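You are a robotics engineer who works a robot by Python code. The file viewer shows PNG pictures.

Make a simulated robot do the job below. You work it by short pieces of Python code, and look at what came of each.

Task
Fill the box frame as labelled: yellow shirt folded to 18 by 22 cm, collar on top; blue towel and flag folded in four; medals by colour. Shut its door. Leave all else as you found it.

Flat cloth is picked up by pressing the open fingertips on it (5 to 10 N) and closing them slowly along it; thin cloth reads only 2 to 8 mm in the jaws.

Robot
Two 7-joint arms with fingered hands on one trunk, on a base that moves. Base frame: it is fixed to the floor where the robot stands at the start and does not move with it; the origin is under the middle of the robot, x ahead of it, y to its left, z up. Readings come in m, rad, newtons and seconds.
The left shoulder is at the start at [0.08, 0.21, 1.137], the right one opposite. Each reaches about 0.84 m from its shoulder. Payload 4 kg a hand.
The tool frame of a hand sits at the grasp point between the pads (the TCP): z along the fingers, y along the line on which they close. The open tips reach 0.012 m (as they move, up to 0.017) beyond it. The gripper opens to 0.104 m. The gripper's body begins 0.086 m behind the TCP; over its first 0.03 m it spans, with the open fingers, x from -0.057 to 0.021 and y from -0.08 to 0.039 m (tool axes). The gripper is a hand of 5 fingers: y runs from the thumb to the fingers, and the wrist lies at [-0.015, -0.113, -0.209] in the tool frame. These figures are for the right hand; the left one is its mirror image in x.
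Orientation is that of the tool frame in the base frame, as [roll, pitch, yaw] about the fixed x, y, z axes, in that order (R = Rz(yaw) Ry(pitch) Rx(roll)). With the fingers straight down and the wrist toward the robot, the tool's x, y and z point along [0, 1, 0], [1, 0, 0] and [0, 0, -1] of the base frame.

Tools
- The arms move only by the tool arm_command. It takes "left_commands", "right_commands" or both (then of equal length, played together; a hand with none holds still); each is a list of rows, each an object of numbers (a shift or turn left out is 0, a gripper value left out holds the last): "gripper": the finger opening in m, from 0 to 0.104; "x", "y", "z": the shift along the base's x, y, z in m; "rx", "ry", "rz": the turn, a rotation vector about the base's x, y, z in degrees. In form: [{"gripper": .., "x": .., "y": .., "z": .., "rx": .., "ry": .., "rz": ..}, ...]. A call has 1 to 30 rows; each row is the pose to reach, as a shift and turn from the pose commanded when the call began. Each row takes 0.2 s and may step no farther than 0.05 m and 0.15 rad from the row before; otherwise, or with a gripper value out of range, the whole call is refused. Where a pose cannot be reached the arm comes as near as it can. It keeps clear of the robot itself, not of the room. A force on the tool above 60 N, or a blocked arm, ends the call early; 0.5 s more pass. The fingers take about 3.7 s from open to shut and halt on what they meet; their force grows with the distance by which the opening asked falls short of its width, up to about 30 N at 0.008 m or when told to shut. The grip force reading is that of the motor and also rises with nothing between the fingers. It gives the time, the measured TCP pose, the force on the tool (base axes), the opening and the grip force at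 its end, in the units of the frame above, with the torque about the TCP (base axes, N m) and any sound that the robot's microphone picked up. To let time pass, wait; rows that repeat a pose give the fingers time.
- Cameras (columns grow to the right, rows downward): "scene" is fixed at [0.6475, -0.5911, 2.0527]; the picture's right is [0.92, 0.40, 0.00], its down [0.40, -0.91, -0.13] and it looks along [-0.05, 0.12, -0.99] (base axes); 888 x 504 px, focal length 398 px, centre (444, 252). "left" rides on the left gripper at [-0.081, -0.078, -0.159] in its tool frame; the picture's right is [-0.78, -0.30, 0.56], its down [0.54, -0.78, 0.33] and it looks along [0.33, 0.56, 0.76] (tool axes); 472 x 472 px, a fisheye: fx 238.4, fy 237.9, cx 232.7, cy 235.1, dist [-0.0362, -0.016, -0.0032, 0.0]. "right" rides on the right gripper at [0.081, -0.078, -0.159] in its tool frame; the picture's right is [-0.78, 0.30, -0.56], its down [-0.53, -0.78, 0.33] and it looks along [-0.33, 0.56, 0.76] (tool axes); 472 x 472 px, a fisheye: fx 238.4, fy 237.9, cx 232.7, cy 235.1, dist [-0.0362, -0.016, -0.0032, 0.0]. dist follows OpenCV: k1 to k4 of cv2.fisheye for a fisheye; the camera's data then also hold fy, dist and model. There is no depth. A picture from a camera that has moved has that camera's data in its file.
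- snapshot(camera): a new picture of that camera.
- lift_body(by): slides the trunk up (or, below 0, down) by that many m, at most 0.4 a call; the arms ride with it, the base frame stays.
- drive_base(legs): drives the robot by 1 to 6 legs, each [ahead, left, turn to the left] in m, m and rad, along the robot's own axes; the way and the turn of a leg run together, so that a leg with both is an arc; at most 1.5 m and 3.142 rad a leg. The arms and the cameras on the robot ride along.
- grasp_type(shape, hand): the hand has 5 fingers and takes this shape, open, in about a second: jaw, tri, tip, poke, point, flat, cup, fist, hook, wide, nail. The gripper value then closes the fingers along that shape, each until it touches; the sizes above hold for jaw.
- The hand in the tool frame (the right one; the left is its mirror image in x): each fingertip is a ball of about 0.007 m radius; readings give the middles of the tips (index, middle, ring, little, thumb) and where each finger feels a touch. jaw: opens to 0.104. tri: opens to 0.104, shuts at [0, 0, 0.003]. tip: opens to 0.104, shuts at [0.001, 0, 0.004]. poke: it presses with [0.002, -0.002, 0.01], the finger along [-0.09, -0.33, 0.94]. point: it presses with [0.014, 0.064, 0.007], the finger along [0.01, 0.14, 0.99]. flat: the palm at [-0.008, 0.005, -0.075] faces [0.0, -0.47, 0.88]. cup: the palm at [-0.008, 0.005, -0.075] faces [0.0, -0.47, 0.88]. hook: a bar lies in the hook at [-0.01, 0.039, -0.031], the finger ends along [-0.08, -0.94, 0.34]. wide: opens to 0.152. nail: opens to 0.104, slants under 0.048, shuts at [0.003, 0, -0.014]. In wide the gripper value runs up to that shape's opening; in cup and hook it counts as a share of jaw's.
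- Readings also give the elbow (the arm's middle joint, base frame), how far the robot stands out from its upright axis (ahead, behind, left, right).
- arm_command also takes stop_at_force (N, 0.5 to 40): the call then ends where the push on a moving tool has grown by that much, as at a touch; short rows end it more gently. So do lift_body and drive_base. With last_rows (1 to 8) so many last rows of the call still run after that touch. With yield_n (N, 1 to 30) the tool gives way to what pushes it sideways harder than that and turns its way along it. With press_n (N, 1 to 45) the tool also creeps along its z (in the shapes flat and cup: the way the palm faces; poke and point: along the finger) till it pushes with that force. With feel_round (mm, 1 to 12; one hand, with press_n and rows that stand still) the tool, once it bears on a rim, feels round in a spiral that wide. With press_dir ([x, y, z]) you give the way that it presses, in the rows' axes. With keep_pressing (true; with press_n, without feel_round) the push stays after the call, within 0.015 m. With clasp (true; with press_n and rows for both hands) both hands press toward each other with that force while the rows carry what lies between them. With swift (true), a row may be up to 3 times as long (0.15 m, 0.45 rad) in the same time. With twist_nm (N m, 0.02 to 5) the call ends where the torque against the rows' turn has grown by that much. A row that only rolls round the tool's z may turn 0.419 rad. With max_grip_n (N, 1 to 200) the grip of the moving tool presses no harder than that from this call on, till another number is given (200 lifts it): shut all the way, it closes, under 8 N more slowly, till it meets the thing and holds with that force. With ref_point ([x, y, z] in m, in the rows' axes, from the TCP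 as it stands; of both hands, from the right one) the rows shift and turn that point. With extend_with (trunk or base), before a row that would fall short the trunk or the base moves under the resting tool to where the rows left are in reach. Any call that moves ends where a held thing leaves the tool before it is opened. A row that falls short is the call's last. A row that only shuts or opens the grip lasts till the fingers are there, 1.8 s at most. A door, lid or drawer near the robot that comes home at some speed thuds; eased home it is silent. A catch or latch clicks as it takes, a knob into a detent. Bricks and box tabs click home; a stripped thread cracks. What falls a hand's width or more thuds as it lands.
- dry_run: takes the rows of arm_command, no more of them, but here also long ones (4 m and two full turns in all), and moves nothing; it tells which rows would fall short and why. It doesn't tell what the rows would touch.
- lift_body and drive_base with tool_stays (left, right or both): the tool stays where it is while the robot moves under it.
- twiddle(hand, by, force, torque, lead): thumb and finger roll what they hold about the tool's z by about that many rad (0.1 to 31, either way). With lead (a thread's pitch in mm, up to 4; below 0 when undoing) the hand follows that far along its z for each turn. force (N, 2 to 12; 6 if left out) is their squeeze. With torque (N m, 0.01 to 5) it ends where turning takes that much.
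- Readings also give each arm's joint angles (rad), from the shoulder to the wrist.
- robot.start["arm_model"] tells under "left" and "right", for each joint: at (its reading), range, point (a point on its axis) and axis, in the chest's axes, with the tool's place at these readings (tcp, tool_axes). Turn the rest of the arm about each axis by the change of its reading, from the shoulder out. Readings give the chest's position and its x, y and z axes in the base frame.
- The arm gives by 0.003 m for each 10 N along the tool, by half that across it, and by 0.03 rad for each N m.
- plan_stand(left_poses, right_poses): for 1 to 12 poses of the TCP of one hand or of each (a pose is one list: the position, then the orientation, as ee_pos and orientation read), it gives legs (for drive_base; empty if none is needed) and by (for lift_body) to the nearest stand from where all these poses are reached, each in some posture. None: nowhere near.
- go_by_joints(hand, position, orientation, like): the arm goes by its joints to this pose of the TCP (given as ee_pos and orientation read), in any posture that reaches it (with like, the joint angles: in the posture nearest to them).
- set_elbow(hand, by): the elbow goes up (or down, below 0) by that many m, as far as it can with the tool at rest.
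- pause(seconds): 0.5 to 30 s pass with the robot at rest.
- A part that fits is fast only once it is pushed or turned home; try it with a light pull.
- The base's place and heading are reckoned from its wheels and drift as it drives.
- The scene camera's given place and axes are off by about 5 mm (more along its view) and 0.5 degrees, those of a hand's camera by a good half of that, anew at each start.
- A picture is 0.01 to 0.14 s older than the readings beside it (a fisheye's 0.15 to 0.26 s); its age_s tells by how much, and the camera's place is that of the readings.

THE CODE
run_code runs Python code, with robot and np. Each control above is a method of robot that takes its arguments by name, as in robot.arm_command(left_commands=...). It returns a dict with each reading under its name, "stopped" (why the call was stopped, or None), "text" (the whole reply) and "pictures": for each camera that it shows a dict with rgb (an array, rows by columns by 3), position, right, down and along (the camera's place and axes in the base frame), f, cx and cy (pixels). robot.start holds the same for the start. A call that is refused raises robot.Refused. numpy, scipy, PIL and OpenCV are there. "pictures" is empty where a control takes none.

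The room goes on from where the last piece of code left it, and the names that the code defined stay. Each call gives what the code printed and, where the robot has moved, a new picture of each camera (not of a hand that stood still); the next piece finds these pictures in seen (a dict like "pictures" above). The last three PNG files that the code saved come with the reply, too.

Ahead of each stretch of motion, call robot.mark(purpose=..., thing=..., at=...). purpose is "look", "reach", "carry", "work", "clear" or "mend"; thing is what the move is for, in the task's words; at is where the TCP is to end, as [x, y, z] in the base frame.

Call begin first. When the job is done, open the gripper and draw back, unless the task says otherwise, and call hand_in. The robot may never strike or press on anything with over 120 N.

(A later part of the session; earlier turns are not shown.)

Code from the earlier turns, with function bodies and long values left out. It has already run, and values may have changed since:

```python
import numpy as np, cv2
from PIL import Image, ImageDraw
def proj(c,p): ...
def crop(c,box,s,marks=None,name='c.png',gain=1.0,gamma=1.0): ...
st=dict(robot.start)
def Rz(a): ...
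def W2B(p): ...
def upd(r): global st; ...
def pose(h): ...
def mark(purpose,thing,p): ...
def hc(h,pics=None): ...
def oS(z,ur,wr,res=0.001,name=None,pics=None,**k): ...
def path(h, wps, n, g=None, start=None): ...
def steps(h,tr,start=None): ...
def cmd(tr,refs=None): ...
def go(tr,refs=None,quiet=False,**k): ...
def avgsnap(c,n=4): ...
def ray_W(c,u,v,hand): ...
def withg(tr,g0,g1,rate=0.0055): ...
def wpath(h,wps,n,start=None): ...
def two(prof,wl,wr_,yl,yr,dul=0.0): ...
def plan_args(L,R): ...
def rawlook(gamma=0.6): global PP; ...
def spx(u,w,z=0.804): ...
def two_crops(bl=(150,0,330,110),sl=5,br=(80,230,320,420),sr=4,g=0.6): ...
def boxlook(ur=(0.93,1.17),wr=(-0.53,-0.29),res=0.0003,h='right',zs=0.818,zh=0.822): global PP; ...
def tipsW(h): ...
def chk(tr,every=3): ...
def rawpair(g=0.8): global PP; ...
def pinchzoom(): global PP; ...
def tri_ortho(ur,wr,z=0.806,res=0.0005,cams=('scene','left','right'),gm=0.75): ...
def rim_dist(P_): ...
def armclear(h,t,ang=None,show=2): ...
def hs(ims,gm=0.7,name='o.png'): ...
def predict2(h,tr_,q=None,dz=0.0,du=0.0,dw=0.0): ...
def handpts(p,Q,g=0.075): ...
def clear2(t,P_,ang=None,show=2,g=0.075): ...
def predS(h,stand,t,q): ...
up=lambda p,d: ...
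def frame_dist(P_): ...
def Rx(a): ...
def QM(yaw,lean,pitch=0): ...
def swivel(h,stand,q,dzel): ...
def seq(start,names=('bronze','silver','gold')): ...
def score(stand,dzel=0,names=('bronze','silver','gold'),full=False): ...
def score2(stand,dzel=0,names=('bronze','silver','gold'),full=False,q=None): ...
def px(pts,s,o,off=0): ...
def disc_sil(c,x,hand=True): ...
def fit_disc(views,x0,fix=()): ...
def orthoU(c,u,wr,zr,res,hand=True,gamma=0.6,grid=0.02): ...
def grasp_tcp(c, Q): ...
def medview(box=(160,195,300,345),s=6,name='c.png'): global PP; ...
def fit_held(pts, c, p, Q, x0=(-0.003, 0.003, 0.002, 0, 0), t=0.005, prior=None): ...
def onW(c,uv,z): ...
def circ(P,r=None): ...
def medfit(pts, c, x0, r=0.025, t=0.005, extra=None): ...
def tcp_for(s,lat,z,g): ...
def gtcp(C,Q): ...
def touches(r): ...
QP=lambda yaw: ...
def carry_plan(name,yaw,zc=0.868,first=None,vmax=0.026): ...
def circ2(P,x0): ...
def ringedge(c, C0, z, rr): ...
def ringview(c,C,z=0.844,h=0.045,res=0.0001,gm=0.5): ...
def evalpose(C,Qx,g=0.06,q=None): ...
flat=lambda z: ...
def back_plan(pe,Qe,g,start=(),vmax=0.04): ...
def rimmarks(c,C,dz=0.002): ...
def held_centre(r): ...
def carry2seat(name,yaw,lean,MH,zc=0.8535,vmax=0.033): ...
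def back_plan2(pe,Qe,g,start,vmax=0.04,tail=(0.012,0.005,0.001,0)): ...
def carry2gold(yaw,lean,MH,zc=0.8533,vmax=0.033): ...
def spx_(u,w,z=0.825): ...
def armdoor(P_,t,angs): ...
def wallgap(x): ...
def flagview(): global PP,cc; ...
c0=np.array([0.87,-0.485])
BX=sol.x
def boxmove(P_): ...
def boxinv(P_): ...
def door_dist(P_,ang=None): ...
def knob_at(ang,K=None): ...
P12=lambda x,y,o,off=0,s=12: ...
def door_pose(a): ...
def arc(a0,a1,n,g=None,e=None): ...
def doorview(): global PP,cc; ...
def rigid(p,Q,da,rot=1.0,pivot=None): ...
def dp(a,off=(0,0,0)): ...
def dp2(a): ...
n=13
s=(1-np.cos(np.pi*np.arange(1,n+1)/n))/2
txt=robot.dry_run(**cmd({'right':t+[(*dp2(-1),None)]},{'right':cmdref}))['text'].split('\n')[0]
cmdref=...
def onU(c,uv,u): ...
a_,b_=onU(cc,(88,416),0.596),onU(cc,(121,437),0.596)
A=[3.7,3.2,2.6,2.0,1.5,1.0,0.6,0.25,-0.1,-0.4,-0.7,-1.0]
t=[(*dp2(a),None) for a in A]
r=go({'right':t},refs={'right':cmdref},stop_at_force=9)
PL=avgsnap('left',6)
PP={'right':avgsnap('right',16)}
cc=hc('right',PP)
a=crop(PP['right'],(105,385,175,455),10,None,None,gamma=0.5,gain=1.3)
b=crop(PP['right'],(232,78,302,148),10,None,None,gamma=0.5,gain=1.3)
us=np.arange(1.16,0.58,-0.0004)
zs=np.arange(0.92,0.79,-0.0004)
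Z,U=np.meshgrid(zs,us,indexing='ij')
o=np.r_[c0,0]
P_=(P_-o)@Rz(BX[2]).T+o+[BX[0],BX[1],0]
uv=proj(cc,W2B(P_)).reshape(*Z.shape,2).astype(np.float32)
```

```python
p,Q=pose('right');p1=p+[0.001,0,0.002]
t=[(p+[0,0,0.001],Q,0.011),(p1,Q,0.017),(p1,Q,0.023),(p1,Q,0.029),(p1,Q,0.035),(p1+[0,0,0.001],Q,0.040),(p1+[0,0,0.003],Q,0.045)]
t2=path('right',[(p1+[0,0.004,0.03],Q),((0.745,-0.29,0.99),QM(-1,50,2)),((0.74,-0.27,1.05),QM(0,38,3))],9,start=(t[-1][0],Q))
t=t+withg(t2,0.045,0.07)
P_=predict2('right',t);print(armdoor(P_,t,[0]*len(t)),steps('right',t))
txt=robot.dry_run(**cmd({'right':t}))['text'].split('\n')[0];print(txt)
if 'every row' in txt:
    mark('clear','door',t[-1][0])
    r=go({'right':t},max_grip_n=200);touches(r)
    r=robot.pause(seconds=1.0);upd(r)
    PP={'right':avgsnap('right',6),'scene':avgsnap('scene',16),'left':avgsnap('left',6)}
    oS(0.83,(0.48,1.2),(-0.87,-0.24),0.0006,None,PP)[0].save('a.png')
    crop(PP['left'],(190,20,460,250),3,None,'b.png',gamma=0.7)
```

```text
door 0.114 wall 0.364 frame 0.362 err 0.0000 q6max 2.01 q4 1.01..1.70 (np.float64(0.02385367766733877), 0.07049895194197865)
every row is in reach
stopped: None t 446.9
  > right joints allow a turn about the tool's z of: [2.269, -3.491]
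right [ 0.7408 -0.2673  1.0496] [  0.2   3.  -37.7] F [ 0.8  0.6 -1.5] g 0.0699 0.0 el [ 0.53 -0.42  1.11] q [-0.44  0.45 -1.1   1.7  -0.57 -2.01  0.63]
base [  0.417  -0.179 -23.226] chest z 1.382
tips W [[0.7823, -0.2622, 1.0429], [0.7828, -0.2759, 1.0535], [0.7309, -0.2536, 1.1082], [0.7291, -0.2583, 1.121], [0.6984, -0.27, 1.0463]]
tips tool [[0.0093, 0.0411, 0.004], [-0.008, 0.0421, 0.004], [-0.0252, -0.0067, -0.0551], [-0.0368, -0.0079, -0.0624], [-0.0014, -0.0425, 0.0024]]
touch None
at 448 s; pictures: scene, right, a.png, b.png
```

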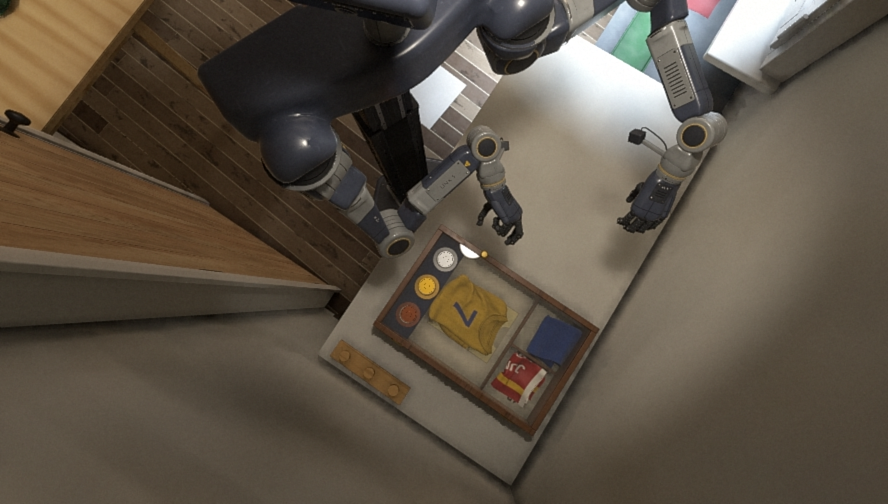

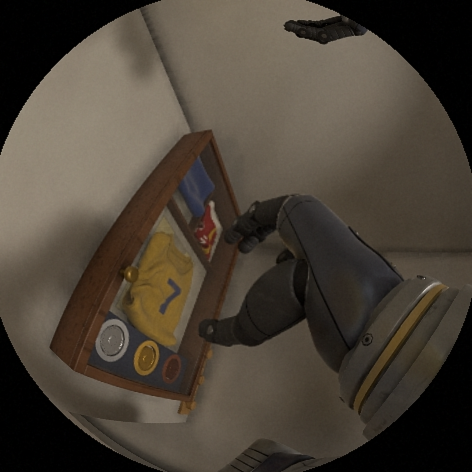

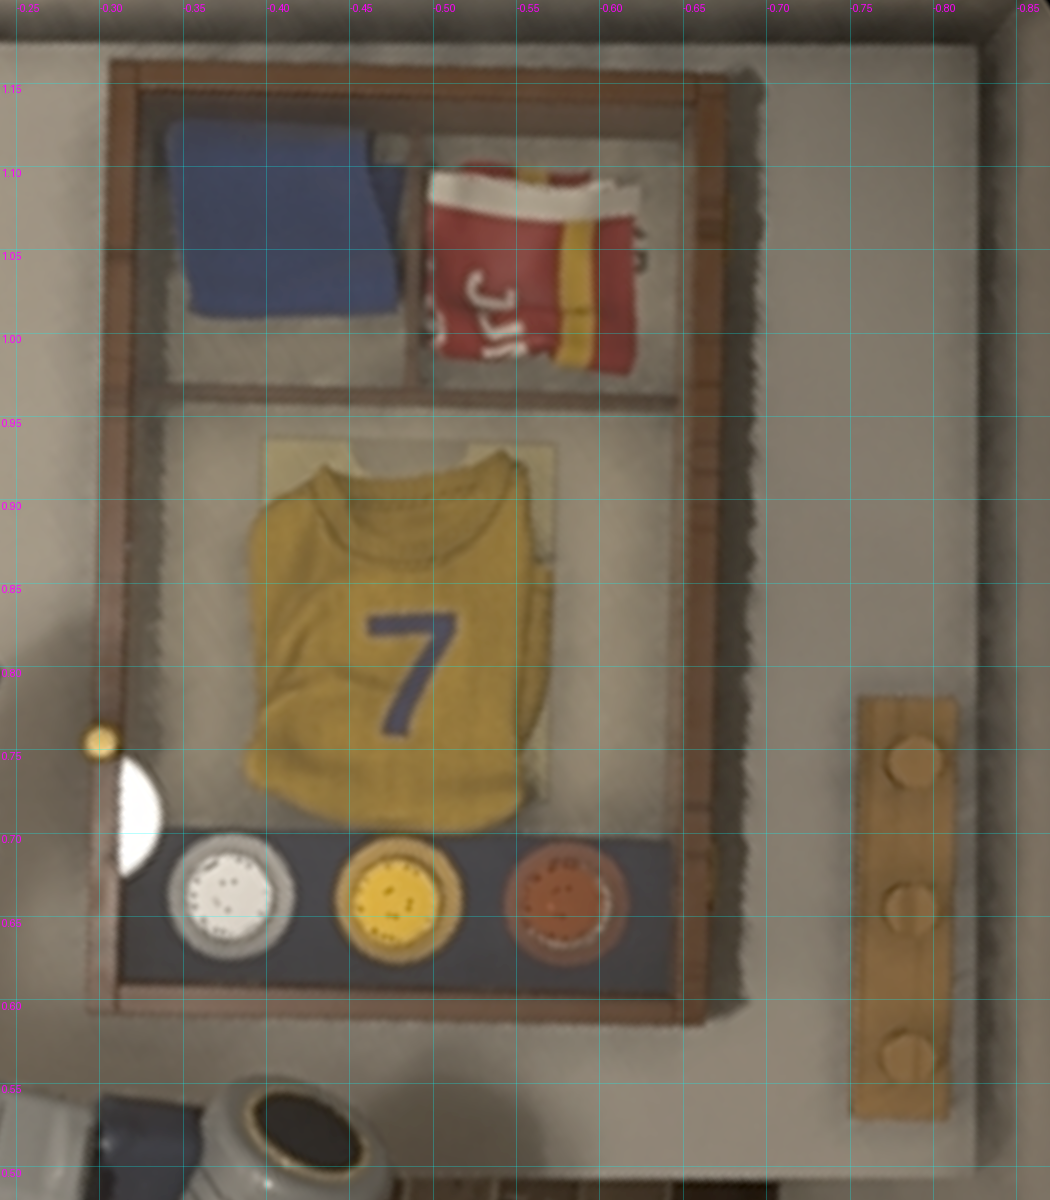

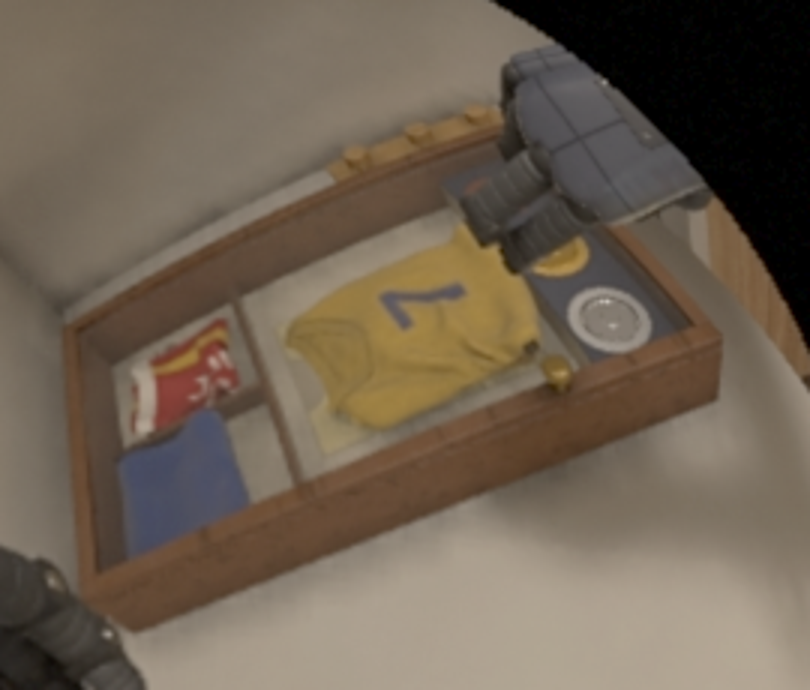

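```python
PP={'right':avgsnap('right',16),'left':avgsnap('left',12)}
a=crop(PP['right'],(40,315,130,405),8,None,None,gamma=0.5,gain=1.3);b=crop(PP['left'],(385,95,445,170),10,None,None,gamma=0.6);hs([a,b],1.0,'a.png')
print(pose('right')[0],pose('left')[0],st['right_grip_width'],st['left_grip_width'])
```

```text
[ 0.7407 -0.2674  1.0497] [ 0.9787 -0.0727  1.1189] 0.0699 0.0395
at 448 s; pictures: a.png
```

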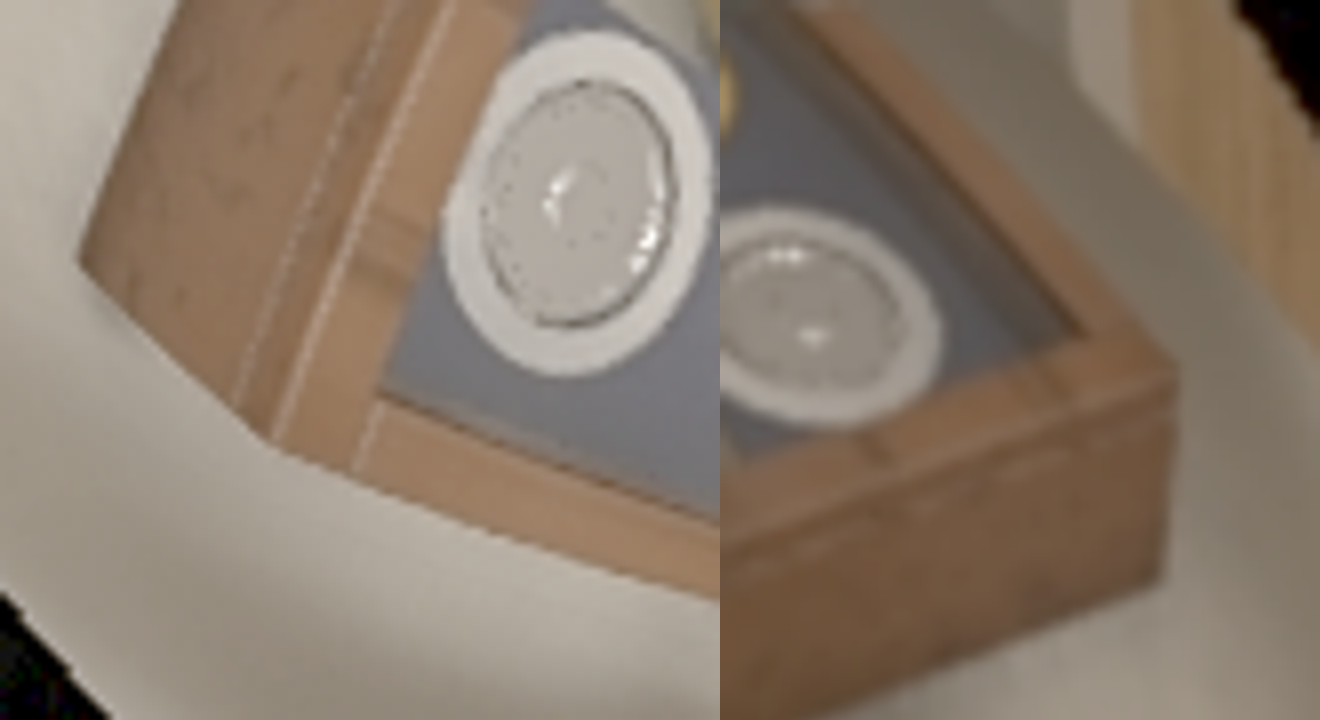

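Request:
hand_in()

```text
Handed in.
```

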